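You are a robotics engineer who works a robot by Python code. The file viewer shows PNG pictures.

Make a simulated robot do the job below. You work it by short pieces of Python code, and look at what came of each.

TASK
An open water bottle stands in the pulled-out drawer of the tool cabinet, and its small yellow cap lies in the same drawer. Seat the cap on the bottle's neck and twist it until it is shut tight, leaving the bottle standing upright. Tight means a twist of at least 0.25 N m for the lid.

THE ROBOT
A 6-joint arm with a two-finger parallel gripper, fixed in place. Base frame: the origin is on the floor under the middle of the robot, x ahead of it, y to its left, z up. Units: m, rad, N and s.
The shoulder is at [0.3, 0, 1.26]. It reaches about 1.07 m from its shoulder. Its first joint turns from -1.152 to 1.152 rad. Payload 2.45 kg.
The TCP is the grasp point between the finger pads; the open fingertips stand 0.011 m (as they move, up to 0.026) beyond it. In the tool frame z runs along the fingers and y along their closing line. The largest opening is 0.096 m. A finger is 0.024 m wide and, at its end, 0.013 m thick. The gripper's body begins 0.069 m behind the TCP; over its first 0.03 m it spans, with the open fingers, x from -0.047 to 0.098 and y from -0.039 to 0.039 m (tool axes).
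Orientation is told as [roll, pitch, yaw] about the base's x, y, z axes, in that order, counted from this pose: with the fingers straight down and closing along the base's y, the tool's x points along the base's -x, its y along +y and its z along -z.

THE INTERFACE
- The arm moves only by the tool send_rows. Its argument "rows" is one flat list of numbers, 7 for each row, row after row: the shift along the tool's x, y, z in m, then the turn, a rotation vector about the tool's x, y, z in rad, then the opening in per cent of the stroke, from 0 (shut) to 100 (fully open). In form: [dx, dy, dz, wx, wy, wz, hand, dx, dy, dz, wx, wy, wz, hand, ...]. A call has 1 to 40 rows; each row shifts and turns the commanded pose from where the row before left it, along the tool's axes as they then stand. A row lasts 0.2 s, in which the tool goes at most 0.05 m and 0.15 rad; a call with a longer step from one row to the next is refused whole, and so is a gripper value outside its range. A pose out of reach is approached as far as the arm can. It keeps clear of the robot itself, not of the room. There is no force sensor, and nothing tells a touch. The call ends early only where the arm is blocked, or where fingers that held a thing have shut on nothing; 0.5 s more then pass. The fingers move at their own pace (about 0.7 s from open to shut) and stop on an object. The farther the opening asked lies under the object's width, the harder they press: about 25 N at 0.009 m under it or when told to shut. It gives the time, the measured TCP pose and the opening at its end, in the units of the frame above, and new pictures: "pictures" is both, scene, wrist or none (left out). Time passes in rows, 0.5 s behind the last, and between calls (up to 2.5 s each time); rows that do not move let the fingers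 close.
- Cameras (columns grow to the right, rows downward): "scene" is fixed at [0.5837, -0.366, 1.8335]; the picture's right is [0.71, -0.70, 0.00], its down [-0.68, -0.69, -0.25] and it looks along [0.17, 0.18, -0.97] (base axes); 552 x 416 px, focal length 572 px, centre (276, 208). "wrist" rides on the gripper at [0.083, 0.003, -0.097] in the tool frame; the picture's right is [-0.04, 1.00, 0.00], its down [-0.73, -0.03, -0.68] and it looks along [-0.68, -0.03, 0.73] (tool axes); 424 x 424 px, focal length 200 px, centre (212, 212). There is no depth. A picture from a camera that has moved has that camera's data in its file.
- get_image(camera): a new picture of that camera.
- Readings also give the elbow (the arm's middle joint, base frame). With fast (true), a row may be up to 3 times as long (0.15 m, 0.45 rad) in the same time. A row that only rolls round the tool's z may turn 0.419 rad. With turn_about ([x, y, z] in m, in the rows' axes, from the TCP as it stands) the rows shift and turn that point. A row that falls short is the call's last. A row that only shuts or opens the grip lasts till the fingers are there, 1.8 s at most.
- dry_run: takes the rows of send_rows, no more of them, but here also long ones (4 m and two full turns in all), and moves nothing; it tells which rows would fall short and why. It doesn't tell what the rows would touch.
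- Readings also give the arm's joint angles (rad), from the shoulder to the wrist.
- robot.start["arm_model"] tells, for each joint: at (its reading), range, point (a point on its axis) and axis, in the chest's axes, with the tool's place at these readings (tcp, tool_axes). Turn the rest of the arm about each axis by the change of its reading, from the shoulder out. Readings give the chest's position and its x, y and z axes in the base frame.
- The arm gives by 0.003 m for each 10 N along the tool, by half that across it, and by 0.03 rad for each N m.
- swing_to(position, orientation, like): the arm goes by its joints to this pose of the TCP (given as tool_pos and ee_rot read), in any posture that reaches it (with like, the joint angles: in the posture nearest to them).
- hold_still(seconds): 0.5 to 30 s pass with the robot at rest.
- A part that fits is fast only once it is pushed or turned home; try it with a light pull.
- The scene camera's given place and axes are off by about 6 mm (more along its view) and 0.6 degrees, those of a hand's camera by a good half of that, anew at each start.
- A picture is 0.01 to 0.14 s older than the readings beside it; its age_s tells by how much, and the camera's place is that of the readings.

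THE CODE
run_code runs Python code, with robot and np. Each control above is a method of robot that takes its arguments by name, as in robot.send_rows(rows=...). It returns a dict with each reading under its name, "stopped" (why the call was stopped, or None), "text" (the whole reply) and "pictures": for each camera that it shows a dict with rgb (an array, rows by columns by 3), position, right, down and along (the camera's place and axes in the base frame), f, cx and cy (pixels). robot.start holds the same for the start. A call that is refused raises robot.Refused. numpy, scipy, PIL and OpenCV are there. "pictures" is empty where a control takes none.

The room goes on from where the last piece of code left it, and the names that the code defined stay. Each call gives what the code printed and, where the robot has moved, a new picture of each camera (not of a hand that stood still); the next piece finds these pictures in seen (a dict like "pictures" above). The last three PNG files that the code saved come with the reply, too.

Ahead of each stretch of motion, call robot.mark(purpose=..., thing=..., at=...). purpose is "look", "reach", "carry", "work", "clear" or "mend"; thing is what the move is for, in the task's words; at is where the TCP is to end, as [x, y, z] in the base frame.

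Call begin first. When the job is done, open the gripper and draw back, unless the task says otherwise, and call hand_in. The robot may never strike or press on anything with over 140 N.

Request:
begin()

```text
The code runs in /workdir/runs/start0.
t: 0.0
tool_pos: [1.0244, -0.0135, 0.8327]
ee_rot: [0.001, 0.002, 0.0]
finger_gap: 0.096
joint angles: [0.019, 0.757, 0.0, 1.154, 0.0, -1.909, -0.019]
elbow: [0.638, -0.0045, 0.9652]
chest position: [0.3036, 0.0002, 1.2585]
chest axes: [[1.0, 0.0, -0.0021], [0.0, 1.0, -0.0001], [0.0021, 0.0001, 1.0]]
at 0 s; pictures: scene, wrist
```

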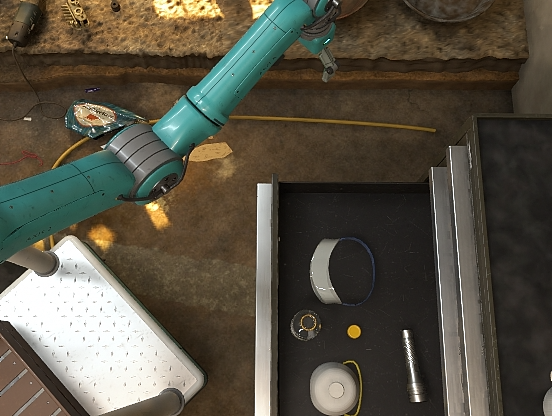

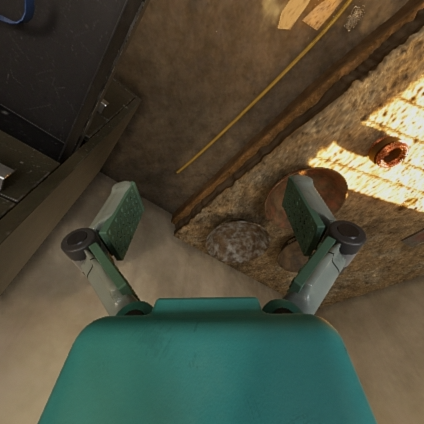

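```python
from PIL import Image
import json
s=robot.start
for k,v in s.items():
    if k!='pictures': print(k, v)
for c,p in s['pictures'].items():
    print(c,{k:v for k,v in p.items() if k!='rgb'})
im=Image.fromarray(s['pictures']['scene']['rgb'])
im.resize((1656,1248),Image.BICUBIC).save('s0.png')
im.crop((270,290,380,370)).resize((1100,800),Image.BICUBIC).save('s0c.png')
```

```text
stopped None
text t: 0.0
tool_pos: [1.0244, -0.0135, 0.8327]
ee_rot: [0.001, 0.002, 0.0]
finger_gap: 0.096
joint angles: [0.019, 0.757, 0.0, 1.154, 0.0, -1.909, -0.019]
elbow: [0.638, -0.0045, 0.9652]
chest position: [0.3036, 0.0002, 1.2585]
chest axes: [[1.0, 0.0, -0.0021], [0.0, 1.0, -0.0001], [0.0021, 0.0001, 1.0]]
t 0.0
tool_pos [1.0244, -0.0135, 0.8327]
ee_rot [0.001, 0.002, 0.0]
finger_gap 0.096
joint angles [0.019, 0.757, 0.0, 1.154, 0.0, -1.909, -0.019]
elbow [0.638, -0.0045, 0.9652]
chest position [0.3036, 0.0002, 1.2585]
chest axes [[1.0, 0.0, -0.0021], [0.0, 1.0, -0.0001], [0.0021, 0.0001, 1.0]]
arm_model {'at': [0.0192, 0.75747, 0.0, 1.15279, -0.00017, -1.90922, -0.01955], 'range': [[-1.11701, 1.11701], [-1.46608, 2.16421], [0.0, 0.0], [0.03491, 2.56563], [-2.86234, 2.86234], [-2.00713, 2.00713], [-3.00197, 3.00197]], 'point': [[-0.0028, -0.0001, 0.101], [-0.0026, -0.0001, 0.001], [0.0894, -0.0019, -0.0959], [0.3337, -0.0065, -0.2936], [0.4664, -0.0091, -0.29], [0.7193, -0.014, -0.2], [0.7196, -0.014, -0.27]], 'axis': [[0.0021, 0.0001, -1.0], [-0.0192, -0.9998, -0.0001], [0.0, 0.0, 0.0], [-0.0192, -0.9998, -0.0001], [0.9421, -0.0181, 0.335], [-0.0192, -0.9998, 0.0], [0.0032, 0.0, -1.0]], 'slides': [False, False, False, False, False, False, False], 'tcp': [0.7201, -0.014, -0.4216], 'tool_axes': [[-1.0, -0.0003, -0.0032], [-0.0003, 1.0, 0.0], [0.0032, 0.0, -1.0]]}
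scene {'position': array([ 0.5837, -0.366 ,  1.8335]), 'right': array([ 0.7116, -0.7026,  0.    ]), 'down': array([-0.681 , -0.6897, -0.2462]), 'along': array([ 0.173 ,  0.1752, -0.9692]), 'f': 571.5, 'cx': 276.0, 'cy': 208.0, 'age_s': 0.108}
wrist {'position': array([ 0.9416, -0.0113,  0.9303]), 'right': array([ 3.920e-02,  9.992e-01, -6.000e-04]), 'down': array([ 0.7341, -0.0284,  0.6784]), 'along': array([ 0.6779, -0.0271, -0.7347]), 'f': 200.1, 'cx': 212.0, 'cy': 212.0, 'age_s': 0.085}
at 0 s; pictures: s0.png, s0c.png
```

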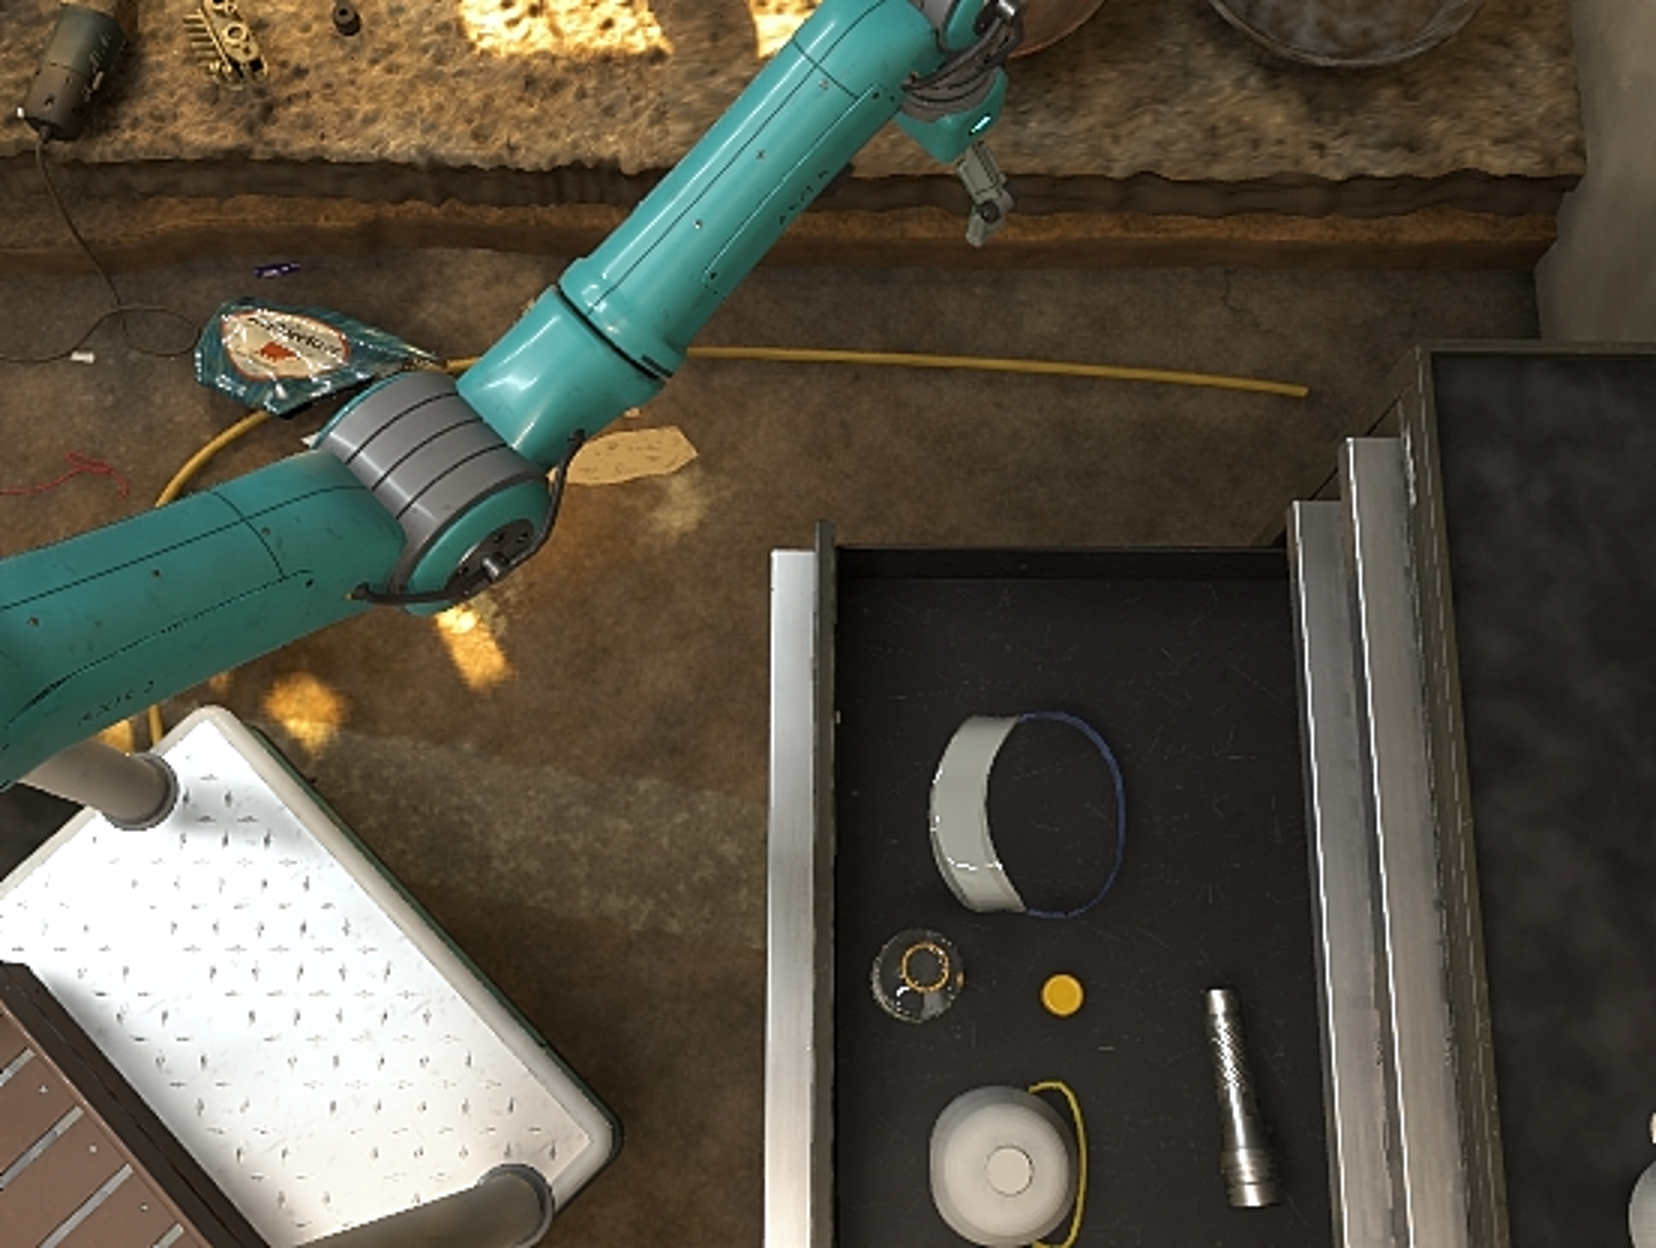

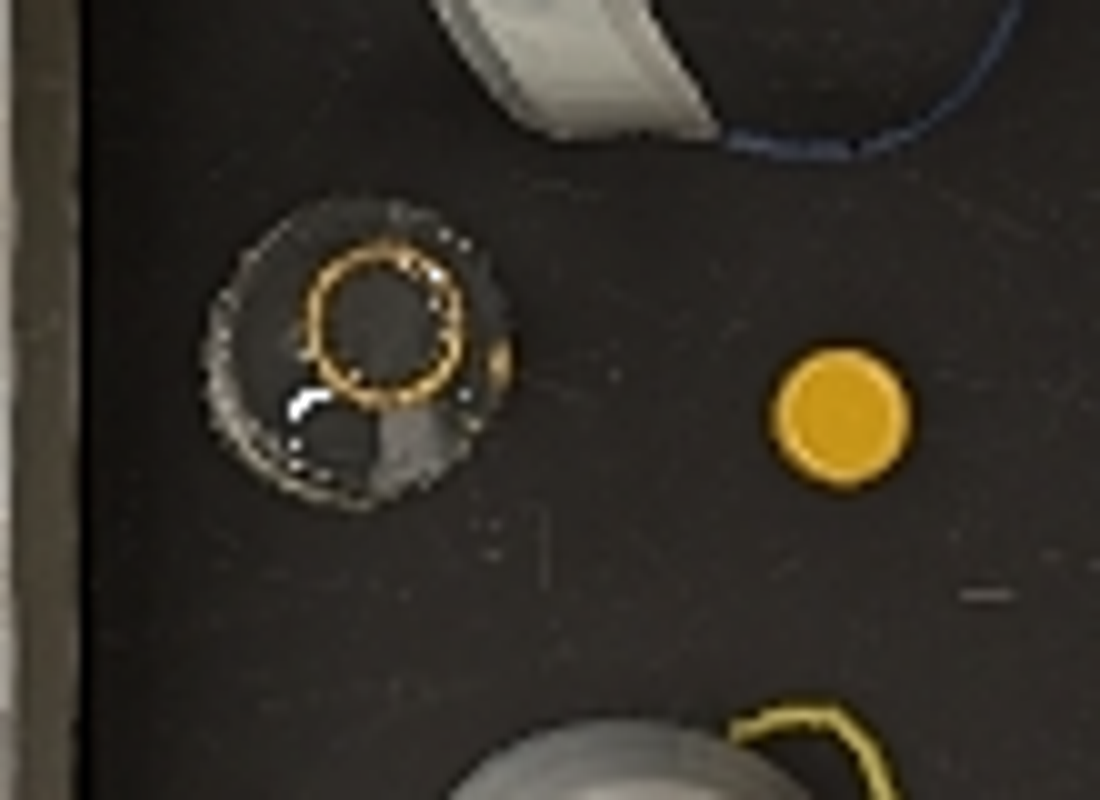

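```python
W0=s['pictures']['wrist'];S0=s['pictures']['scene']
def crop(p,box,k,name,gain=1.0):
    a=np.clip(255*(p['rgb']/255.0)**(1/gain),0,255).astype(np.uint8)
    Image.fromarray(a).crop(box).resize(((box[2]-box[0])*k,(box[3]-box[1])*k),Image.BICUBIC).save(name)
crop(W0,(0,0,180,220),6,'w0c.png',1.6)
crop(S0,(240,100,500,320),5,'s0d.png',1.6)
def ray(p,u,v):
    d=p['along']+p['right']*(u-p['cx'])/p['f']+p['down']*(v-p['cy'])/p['f']
    return np.array(p['position']),d/np.linalg.norm(d)
def atz(p,u,v,z):
    o,d=ray(p,u,v);return o+d*(z-o[2])/d[2]
def proj(p,X):
    d=np.array(X)-p['position'];z=d@p['along']
    return np.stack([p['cx']+p['f']*(d@p['right'])/z,p['cy']+p['f']*(d@p['down'])/z],-1)
def tri(*rs):
    A=np.zeros((3,3));b=np.zeros(3)
    for o,d in rs:
        M=np.eye(3)-np.outer(d,d);A+=M;b+=M@o
    X=np.linalg.solve(A,b)
    return X,[np.linalg.norm(np.cross(X-o,d)) for o,d in rs]
for z in (0.5,0.6,0.7,0.8): print(z,atz(S0,354.2,331.6,z),atz(S0,308.5,322.5,z))
```

```text
0.5 [ 0.74423495 -0.45742911  0.5       ] [ 0.68454964 -0.36984492  0.5       ]
0.6 [ 0.73219633 -0.45057278  0.6       ] [ 0.67698687 -0.36955659  0.6       ]
0.7 [ 0.72015772 -0.44371645  0.7       ] [ 0.66942409 -0.36926825  0.7       ]
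0.8 [ 0.7081191  -0.43686013  0.8       ] [ 0.66186131 -0.36897992  0.8       ]
at 0 s; pictures: w0c.png, s0d.png
```

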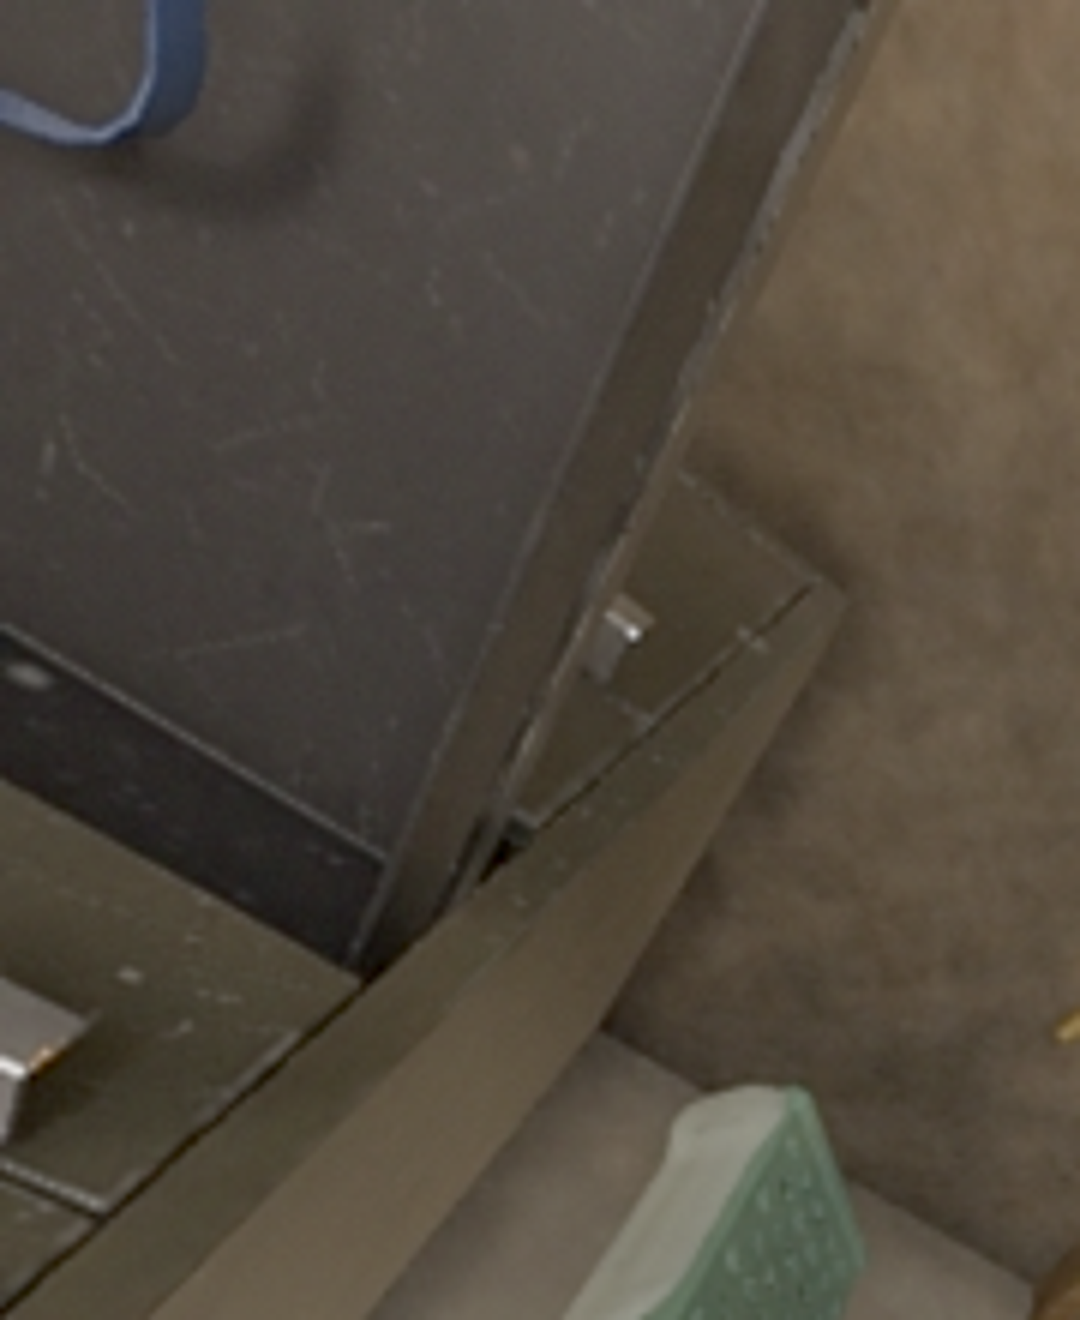

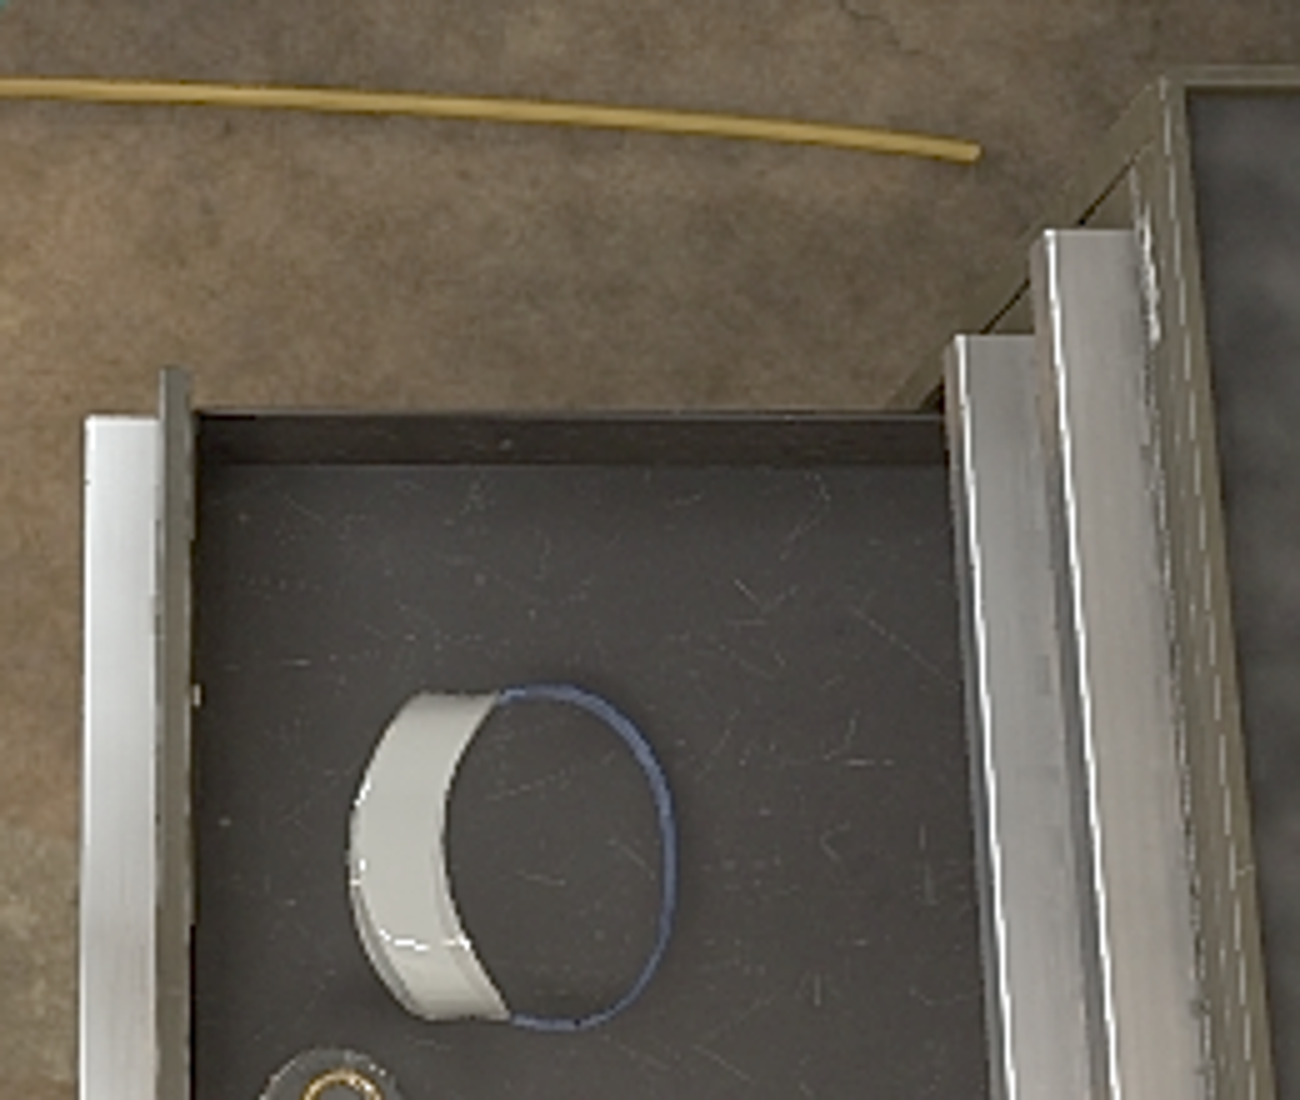

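```python
print('hose',tri(ray(S0,436,130.6),ray(W0,177,173)))
def plane_line(p,a,b,q,pts):
    o,d1=ray(p,*a);_,d2=ray(p,*b);n=np.cross(d1,d2)
    for pt in pts:
        o2,d=ray(q,*pt);print(o2+d*((o-o2)@n)/(d@n))
print('floor');plane_line(S0,(290,192.6),(425,193),W0,[(760/6,0),(500/6,620/6),(385/6,860/6)])
print('rim');plane_line(S0,(290,182.6),(425,183),W0,[(865/6,10/6),(690/6,400/6),(500/6,830/6)])
print('handle2',tri(ray(S0,240+960/5,100+337/5),ray(W0,25/6,1070/6)))
print('scratch',tri(ray(S0,240+855/5,100+612/5),ray(W0,302/6,630/6)))
```

```text
hose (array([ 1.49968875, -0.22298149,  0.0019599 ]), [np.float64(0.006621854502596874), np.float64(0.0066218545025971505)])
floor
[ 0.90513168 -0.1436673   0.47569336]
[ 1.04721667 -0.28328014  0.47182914]
[ 1.12761566 -0.36529885  0.47720944]
rim
[ 0.90865633 -0.11471082  0.48473953]
[ 0.98770963 -0.19132645  0.48022417]
[ 1.12008458 -0.31892484  0.47103121]
handle2 (array([ 1.09154482, -0.32626276,  0.67745634]), [np.float64(0.002758529149008131), np.float64(0.0027585291490077107)])
scratch (array([ 1.05162349, -0.37818573,  0.437072  ]), [np.float64(0.003984905123068716), np.float64(0.003984905123068941)])
at 0 s; pictures: none, as the robot has not moved
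```

```python
import cv2
print('rim');plane_line(S0,(290,182.6),(425,183),W0,[(760/6,0),(500/6,620/6),(385/6,860/6)])
def ortho(p,z,x0,x1,y0,y1,res=0.001):
    xs=np.arange(x0,x1,res);ys=np.arange(y1,y0,-res)
    X,Y=np.meshgrid(xs,ys);uv=proj(p,np.stack([X,Y,np.full_like(X,z)],-1)).astype(np.float32)
    return cv2.remap(p['rgb'],uv[...,0]-.5,uv[...,1]-.5,cv2.INTER_CUBIC)
a=ortho(S0,0.44,0.8,1.2,-0.5,-0.1,0.0006);b=ortho(W0,0.44,0.8,1.2,-0.5,-0.1,0.0006)
Image.fromarray(np.clip(np.hstack([a,b])*3.0,0,255).astype(np.uint8)).save('o.png')
for z in (0.44,0.46): print(atz(S0,354.2,331.6,z), 14/571.5*((atz(S0,354.2,331.6,z)-S0['position'])@S0['along']))
for pt,z in [((432,167.4),0.68),((446,415),0.68),((449.5,146),0.78),((473,114),0.9),((502,415),0.9),((278,182),0.52),((278,415),0.52)]: print(pt,atz(S0,*pt,z))
```

```text
rim
[ 0.90878836 -0.1303948   0.52127686]
[ 1.03660038 -0.25594145  0.51791336]
[ 1.10898541 -0.32984437  0.52258838]
[ 0.75145812 -0.4615429   0.44      ] 0.03338597608603759
[ 0.74905039 -0.46017164  0.46      ] 0.032906808865570604
(432, 167.4) [ 1.08744546 -0.32671664  0.68      ]
(446, 415) [ 0.73411754 -0.67510043  0.68      ]
(449.5, 146) [ 1.10113495 -0.32495184  0.78      ]
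(473, 114) [ 1.11674186 -0.31930979  0.9       ]
(502, 415) [ 0.76693038 -0.67687081  0.9       ]
(278, 182) [ 0.86679088 -0.08613568  0.52      ]
(278, 415) [ 0.49537281 -0.46164974  0.52      ]
at 0 s; pictures: o.png
```

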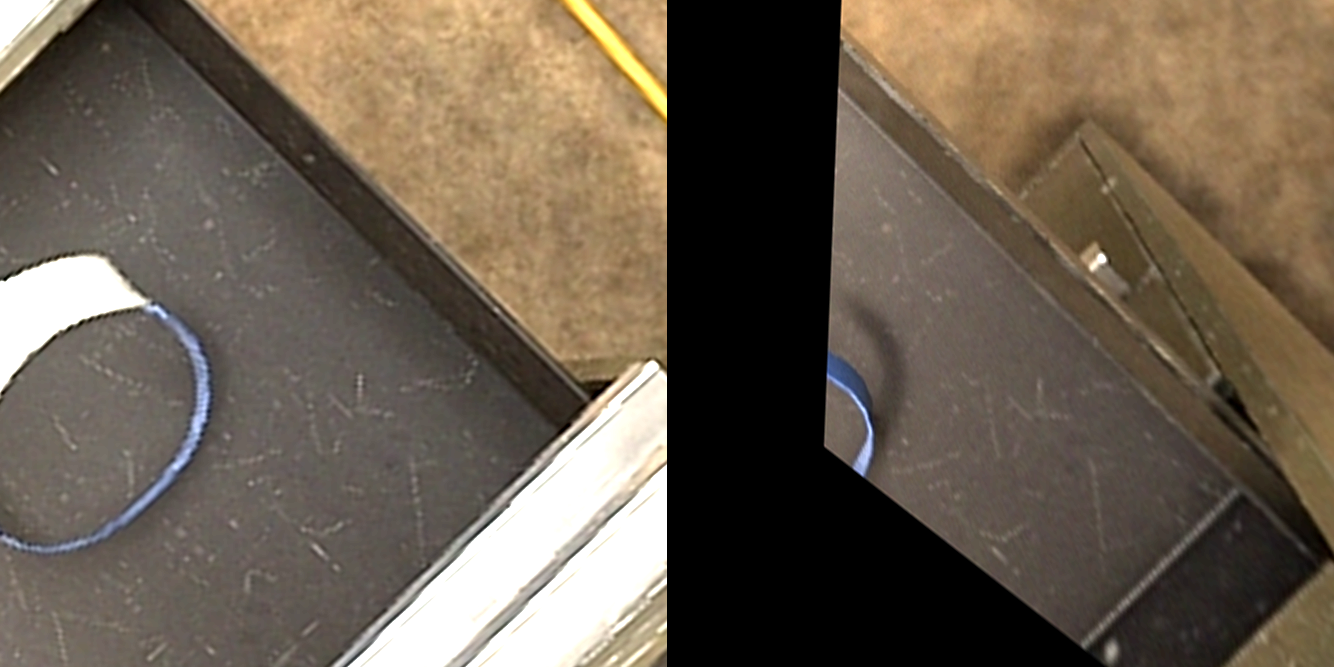

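```python
from scipy.spatial.transform import Rotation as Ro
R0=np.diag([-1.,1,-1])
def Rof(rpy): return Ro.from_euler('xyz',rpy).as_matrix()@R0
cmd={'p':np.array(s['tool_pos']),'e':np.array([0,0,0.]),'g':100.}
def mkrows(wps):
    p=cmd['p'].copy();R=Rof(cmd['e']);rows=[]
    for q,e,g in wps:
        R2=Rof(e);rows+=list(R.T@(q-p))+list(Ro.from_matrix(R.T@R2).as_rotvec())+[float(g)]
        p=np.array(q);R=R2
    return [float(x) for x in rows]
def prof(n,ramp=2):
    w=np.array([min(1,(i+.6)/(ramp+.6),(n-1-i+.6)/(ramp+.6)) for i in range(n)]);return np.cumsum(w)/w.sum()
def line(p,e,g,n,ramp=2):
    p=np.array(p,float);e=np.array(e,float)
    return [(cmd['p']+(p-cmd['p'])*t,cmd['e']+(e-cmd['e'])*t,cmd['g']+(g-cmd['g'])*t) for t in prof(n,ramp)]
log=[s]
def go(wps,pics='both'):
    r=robot.send_rows(rows=mkrows(wps),pictures=pics)
    cmd['p'],cmd['e'],cmd['g']=np.array(wps[-1][0]),np.array(wps[-1][1]),wps[-1][2]
    log.append(r);print(r['text']);print('stopped',r['stopped'],'cmd',cmd);return r
wps=line([0.752,-0.452,0.73],[0,0,0.5],65,14)
print(robot.dry_run(rows=mkrows(wps))['text'])
print(robot.dry_run(rows=mkrows([wps[-1],(np.array([0.75,-0.46,0.455]),[0,0,0.5],65)]))['text'])
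```

```text
every row is in reach
would fall short: row 2 (row 2: the arm is stretched; short by 0.032 m and 0.0 rad; no clear posture reaches the last pose from here)
at 0 s; pictures: scene, wrist
```

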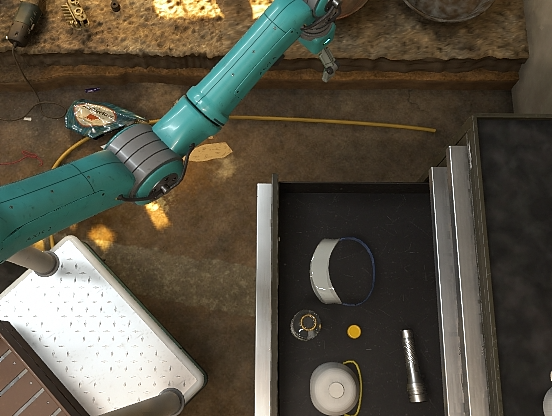

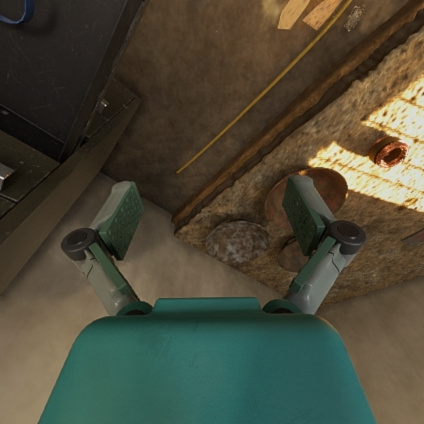

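```python
from scipy.optimize import least_squares
AM=s['arm_model'];CP=np.array(s['chest position']);CA=np.array(s['chest axes']).T
def fk(q):
    R=np.eye(3);t=np.zeros(3)
    for i in range(7):
        a=np.array(AM['axis'][i])
        if np.linalg.norm(a)<.5: continue
        Ri=Ro.from_rotvec(a/np.linalg.norm(a)*(q[i]-AM['at'][i])).as_matrix();pt=np.array(AM['point'][i])
        t=t+R@(pt-Ri@pt);R=R@Ri
    return CP+CA@(R@np.array(AM['tcp'])+t),CA@R@np.array(AM['tool_axes']).T
print(fk(AM['at']))
def ik(p,e,q0):
    def f(q):
        P,R=fk(q);return np.r_[P-p,0.3*Ro.from_matrix(R.T@Rof(e)).as_rotvec(),q[2]]
    r=least_squares(f,q0);return r.x.round(3),round(np.linalg.norm(r.fun),4)
for yaw in (2.0,2.1,2.2):
  for pit in (0.17,0.2,0.25):
    print(yaw,pit,ik(np.array([0.748,-0.457,0.465]),[0,pit,yaw],[.8,.8,0,.5,0,-1.2,-2.9]))
print(ik(np.array([0.74,-0.44,0.72]),[0,0.2,2.1],[.8,.8,0,.5,0,-1.2,-2.9]))
print(ik(np.array([0.676,-0.37,0.64]),[0,0.2,2.1],[.8,.8,0,.5,0,-1.2,-2.9]))
wps=line([0.74,-0.445,0.72],[0,0.2,2.1],65,18)
print(robot.dry_run(rows=mkrows(wps+[(np.array([0.748,-0.457,0.465]),[0,0.2,2.1],65)]))['text'])
```

```text
(array([ 1.02281464, -0.01384216,  0.83538919]), array([[-1.00000672e+00, -3.00000000e-04,  1.10000000e-03],
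       [-3.00320000e-04,  1.00000000e+00, -1.00000000e-04],
       [-1.09997000e-03, -9.93700000e-05, -1.00000672e+00]]))
2.0 0.17 (array([ 0.775,  0.578,  0.   ,  0.492, -0.077, -0.912, -2.733]), np.float64(0.0))
2.0 0.2 (array([ 0.772,  0.547, -0.   ,  0.544, -0.091, -0.907, -2.722]), np.float64(0.0))
2.0 0.25 (array([ 0.765,  0.504,  0.   ,  0.613, -0.118, -0.887, -2.701]), np.float64(0.0))
2.1 0.17 (array([ 0.781,  0.571,  0.   ,  0.505, -0.055, -0.912, -2.851]), np.float64(0.0))
2.1 0.2 (array([ 0.779,  0.54 , -0.   ,  0.557, -0.066, -0.905, -2.843]), np.float64(0.0))
2.1 0.25 (array([ 0.774,  0.496, -0.   ,  0.627, -0.085, -0.883, -2.828]), np.float64(0.0))
2.2 0.17 (array([ 0.787,  0.566,  0.   ,  0.513, -0.033, -0.912, -2.97 ]), np.float64(0.0))
2.2 0.2 (array([ 0.786,  0.535,  0.   ,  0.566, -0.039, -0.904, -2.965]), np.float64(0.0))
2.2 0.25 (array([ 0.783,  0.491, -0.   ,  0.636, -0.051, -0.881, -2.955]), np.float64(0.0))
(array([ 0.767,  0.349, -0.   ,  1.534, -0.054, -1.69 , -2.879]), np.float64(0.0))
(array([ 0.755,  0.109, -0.   ,  1.656, -0.056, -1.573, -2.861]), np.float64(0.0))
every row is in reach
at 0 s; pictures: scene, wrist
```

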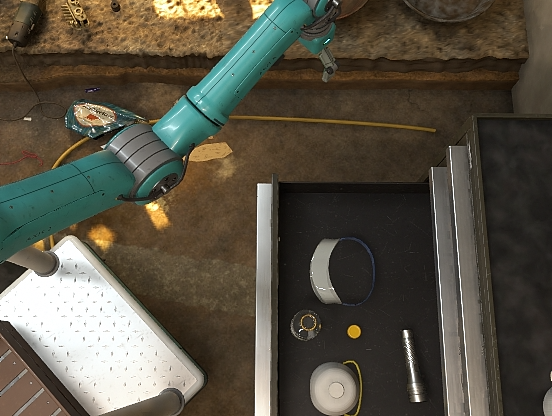

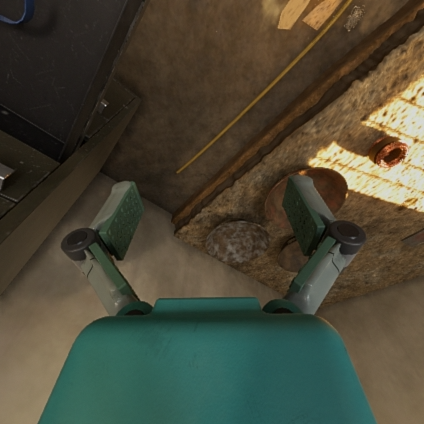

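```python
for z in (0.455,0.465,0.475):
  for pit in (0.0,0.05,0.08,0.11,0.14):
    print(z,pit,robot.dry_run(rows=mkrows([(np.array([0.74,-0.445,0.72]),[0,pit,2.15],65),(np.array([0.75,-0.46,z]),[0,pit,2.15],65)]))['text'][:100])
```

```text
0.455 0.0 would fall short: row 2 (row 2: the arm is stretched; short by 0.03 m and 0.0 rad; no clear posture 
0.455 0.05 would fall short: row 2 (row 2: the arm is stretched; short by 0.018 m and 0.0 rad; no clear posture
0.455 0.08 would fall short: row 2 (row 2: the arm is stretched; short by 0.012 m and 0.0 rad; no clear posture
0.455 0.11 would fall short: row 2 (row 2: the arm is stretched; short by 0.005 m and 0.0 rad; no clear posture
0.455 0.14 every row is in reach
0.465 0.0 would fall short: row 2 (row 2: the arm is stretched; short by 0.02 m and 0.0 rad; no clear posture 
0.465 0.05 would fall short: row 2 (row 2: the arm is stretched; short by 0.008 m and 0.0 rad; no clear posture
0.465 0.08 every row is in reach
0.465 0.11 every row is in reach
0.465 0.14 every row is in reach
0.475 0.0 would fall short: row 2 (row 2: the arm is stretched; short by 0.012 m and 0.0 rad; no clear posture
0.475 0.05 every row is in reach
0.475 0.08 every row is in reach
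0.475 0.11 every row is in reach
0.475 0.14 every row is in reach
at 0 s; pictures: scene, wrist
```

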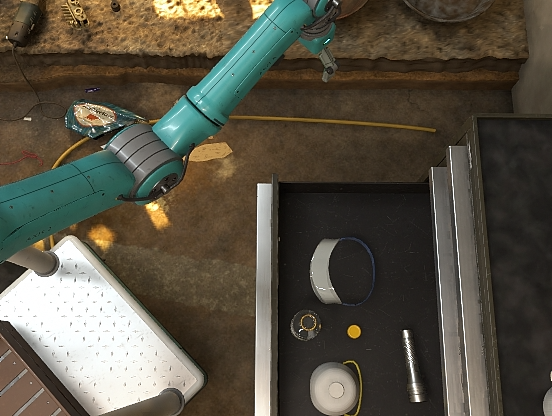

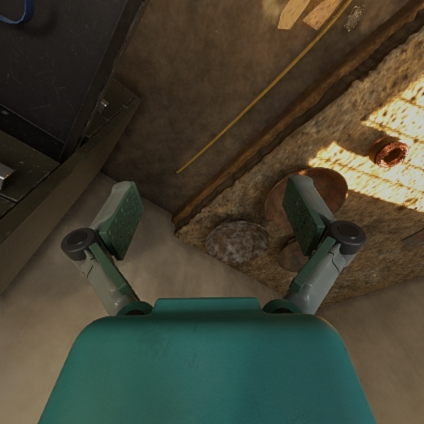

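```python
robot.mark(purpose='reach',thing='yellow cap',at=[0.735,-0.44,0.72])
r1=go(line([0.735,-0.44,0.72],[0,0.1,2.15],65,18))
Image.fromarray(r1['pictures']['wrist']['rgb']).resize((1272,1272),Image.BICUBIC).save('w1.png')
```

```text
t: 4.8
tool_pos: [0.7344, -0.4417, 0.722]
ee_rot: [-0.001, 0.097, 2.145]
finger_gap: 0.0642
joint angles: [0.789, 0.393, 0.0, 1.485, -0.017, -1.78, -2.941]
elbow: [0.4459, -0.1495, 0.8623]
joints allow a turn about the tool's z of: [5.934, 0.0]
chest position: [0.3022, -0.0001, 1.2589]
chest axes: [[1.0, -0.0001, -0.0018], [0.0001, 1.0, 0.0005], [0.0018, -0.0005, 1.0]]
stopped None cmd {'p': array([ 0.735, -0.44 ,  0.72 ]), 'e': array([0.  , 0.1 , 2.15]), 'g': np.float64(65.0)}
at 5 s; pictures: scene, wrist, w1.png
```

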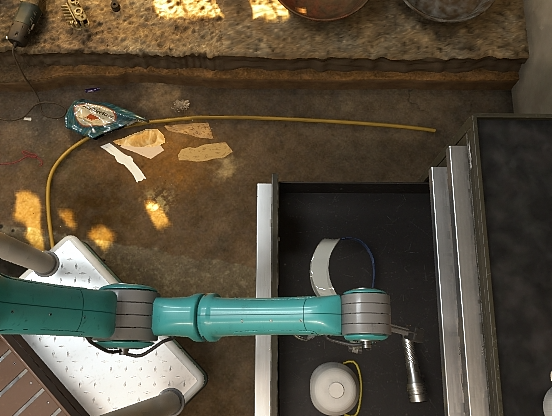

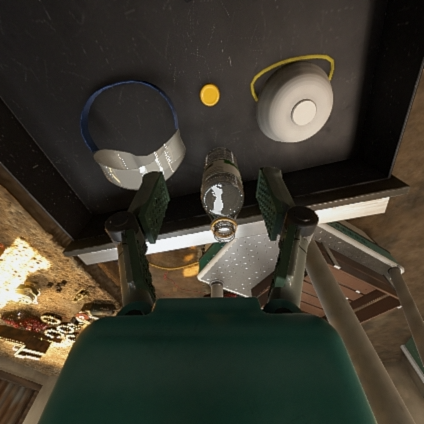

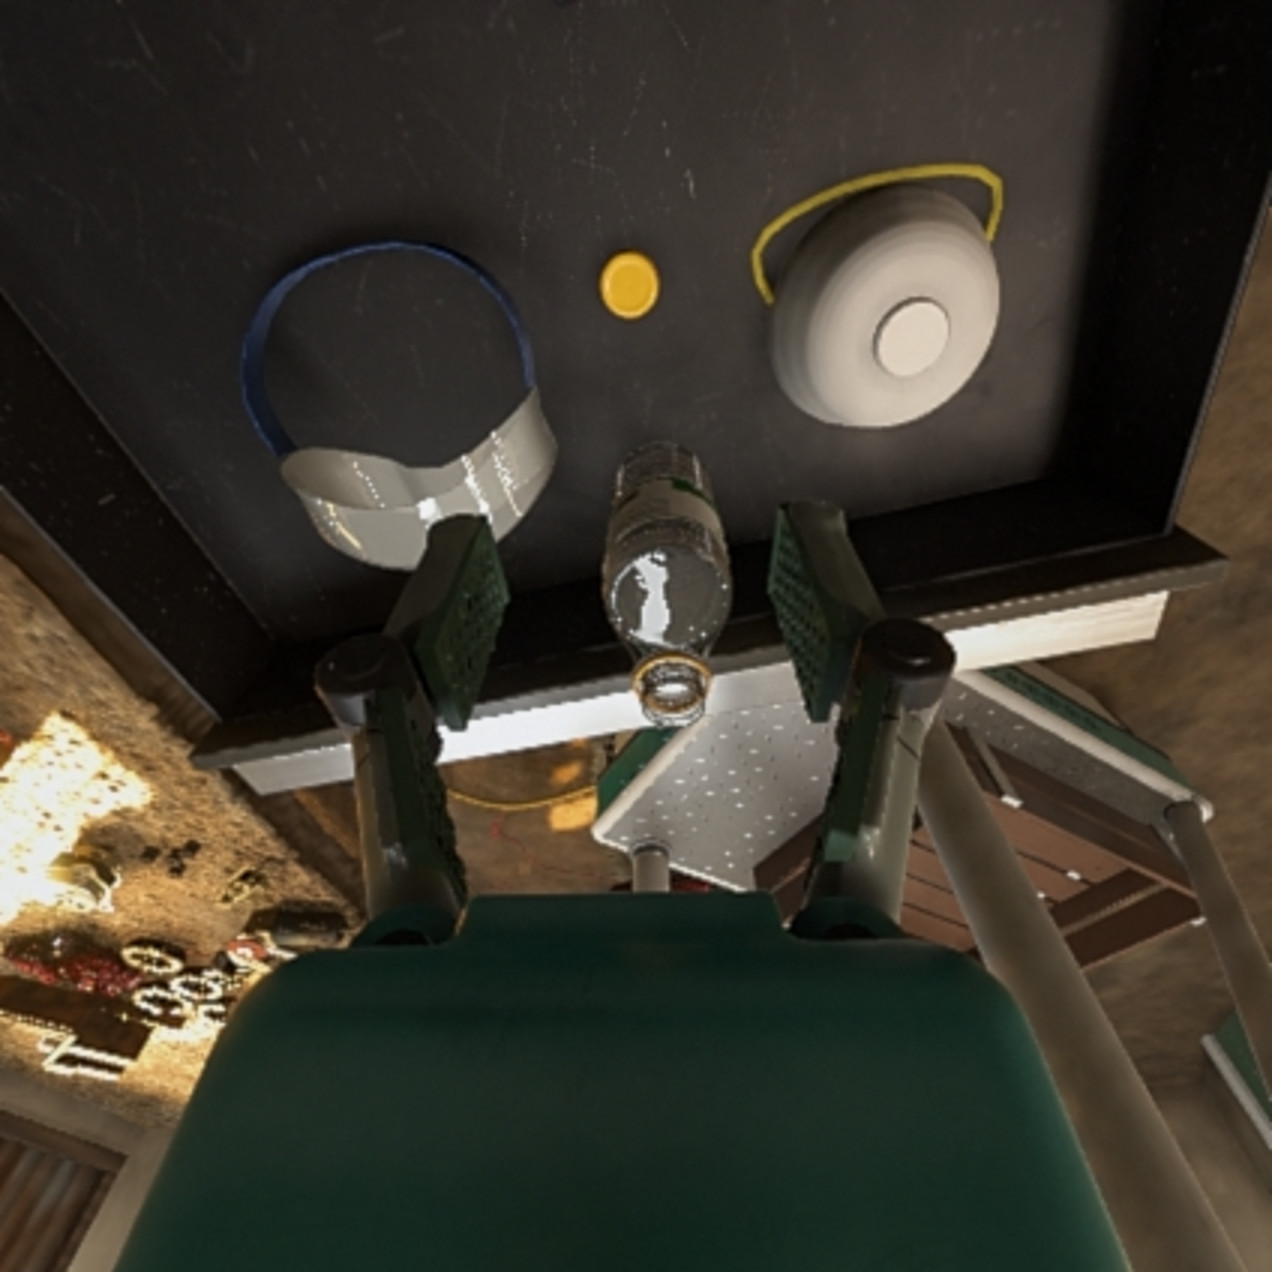

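```python
W1=r1['pictures']['wrist'];S1=r1['pictures']['scene']
print({k:v for k,v in W1.items() if k!='rgb'})
crop(W1,(185,135,265,255),10,'a.png',1.3);crop(W1,(180,65,240,125),12,'b.png')
print('ring',tri(ray(S0,308.5,322.5),ray(W1,223.7,227)))
print('cap',tri(ray(S0,354.2,331.6),ray(W1,210,95.6)))
print('valve',tri(ray(S0,1009/3,1170/3),ray(W1,912/3,338/3)))
print('corner rim',tri(ray(S0,279,182.5),ray(W1,220/3,718/3)))
print('front corner',tri(ray(S0,272.5,174),ray(W1,192/3,765/3)))
for z in (0.44,0.45,0.46): print(atz(W1,210,95.6,z))
```

```text
{'position': array([ 0.7722, -0.5063,  0.8279]), 'right': array([-0.8605, -0.5093, -0.0073]), 'down': array([-0.4097,  0.6836,  0.604 ]), 'along': array([-0.3026,  0.5228, -0.7969]), 'f': 200.1, 'cx': 212.0, 'cy': 212.0, 'age_s': 0.094}
ring (array([ 0.6746526 , -0.36903796,  0.63763126]), [np.float64(0.0006547031678666348), np.float64(0.0006547031678668285)])
cap (array([ 0.75269729, -0.46175501,  0.43246364]), [np.float64(0.00045009683286341244), np.float64(0.00045009683286352953)])
valve (array([ 0.62331677, -0.51952296,  0.49605242]), [np.float64(0.00209655770583176), np.float64(0.0020965577058315744)])
corner rim (array([ 0.87081945, -0.089428  ,  0.52235087]), [np.float64(0.00364579578276692), np.float64(0.0036457957827671565)])
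front corner (array([ 0.86967   , -0.0701446 ,  0.55149821]), [np.float64(0.004979220217314924), np.float64(0.00497922021731506)])
[ 0.75339146 -0.46230182  0.44      ]
[ 0.75387634 -0.46343609  0.45      ]
[ 0.75436122 -0.46457035  0.46      ]
at 5 s; pictures: a.png, b.png
```

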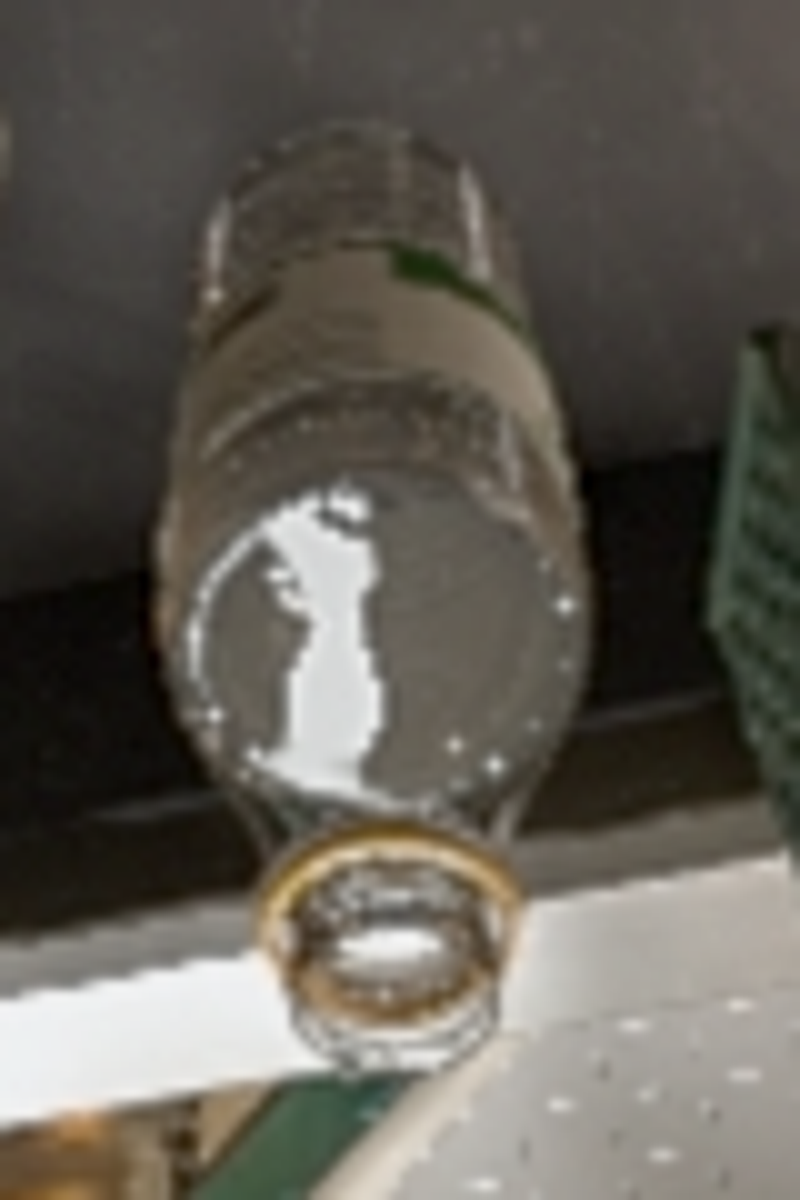

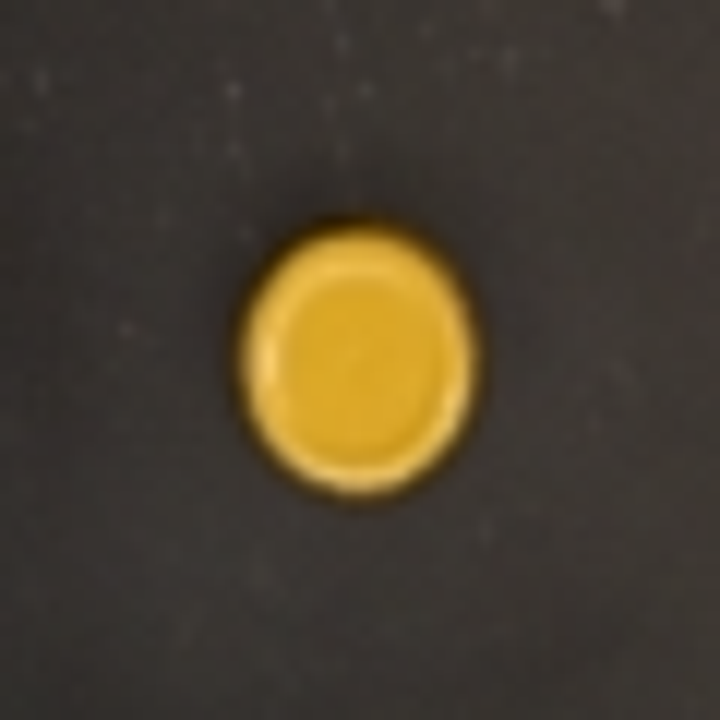

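```python
robot.mark(purpose='reach',thing='yellow cap',at=[0.750,-0.456,0.535])
r2=go(line([0.750,-0.456,0.535],[0,0.12,2.15],65,7))
W2=r2['pictures']['wrist']
Image.fromarray(W2['rgb']).resize((1272,1272),Image.BICUBIC).save('w1.png')
```

```text
t: 6.7
tool_pos: [0.7481, -0.4586, 0.5368]
ee_rot: [-0.002, 0.113, 2.148]
finger_gap: 0.0642
joint angles: [0.789, 0.468, 0.0, 0.892, -0.019, -1.246, -2.932]
elbow: [0.4657, -0.1663, 0.8818]
joints allow a turn about the tool's z of: [5.934, 0.0]
chest position: [0.3022, -0.0001, 1.2589]
chest axes: [[1.0, 0.0, -0.0018], [0.0, 1.0, 0.0006], [0.0018, -0.0006, 1.0]]
stopped None cmd {'p': array([ 0.75 , -0.456,  0.535]), 'e': array([0.  , 0.12, 2.15]), 'g': np.float64(65.0)}
at 7 s; pictures: scene, wrist, w1.png
```

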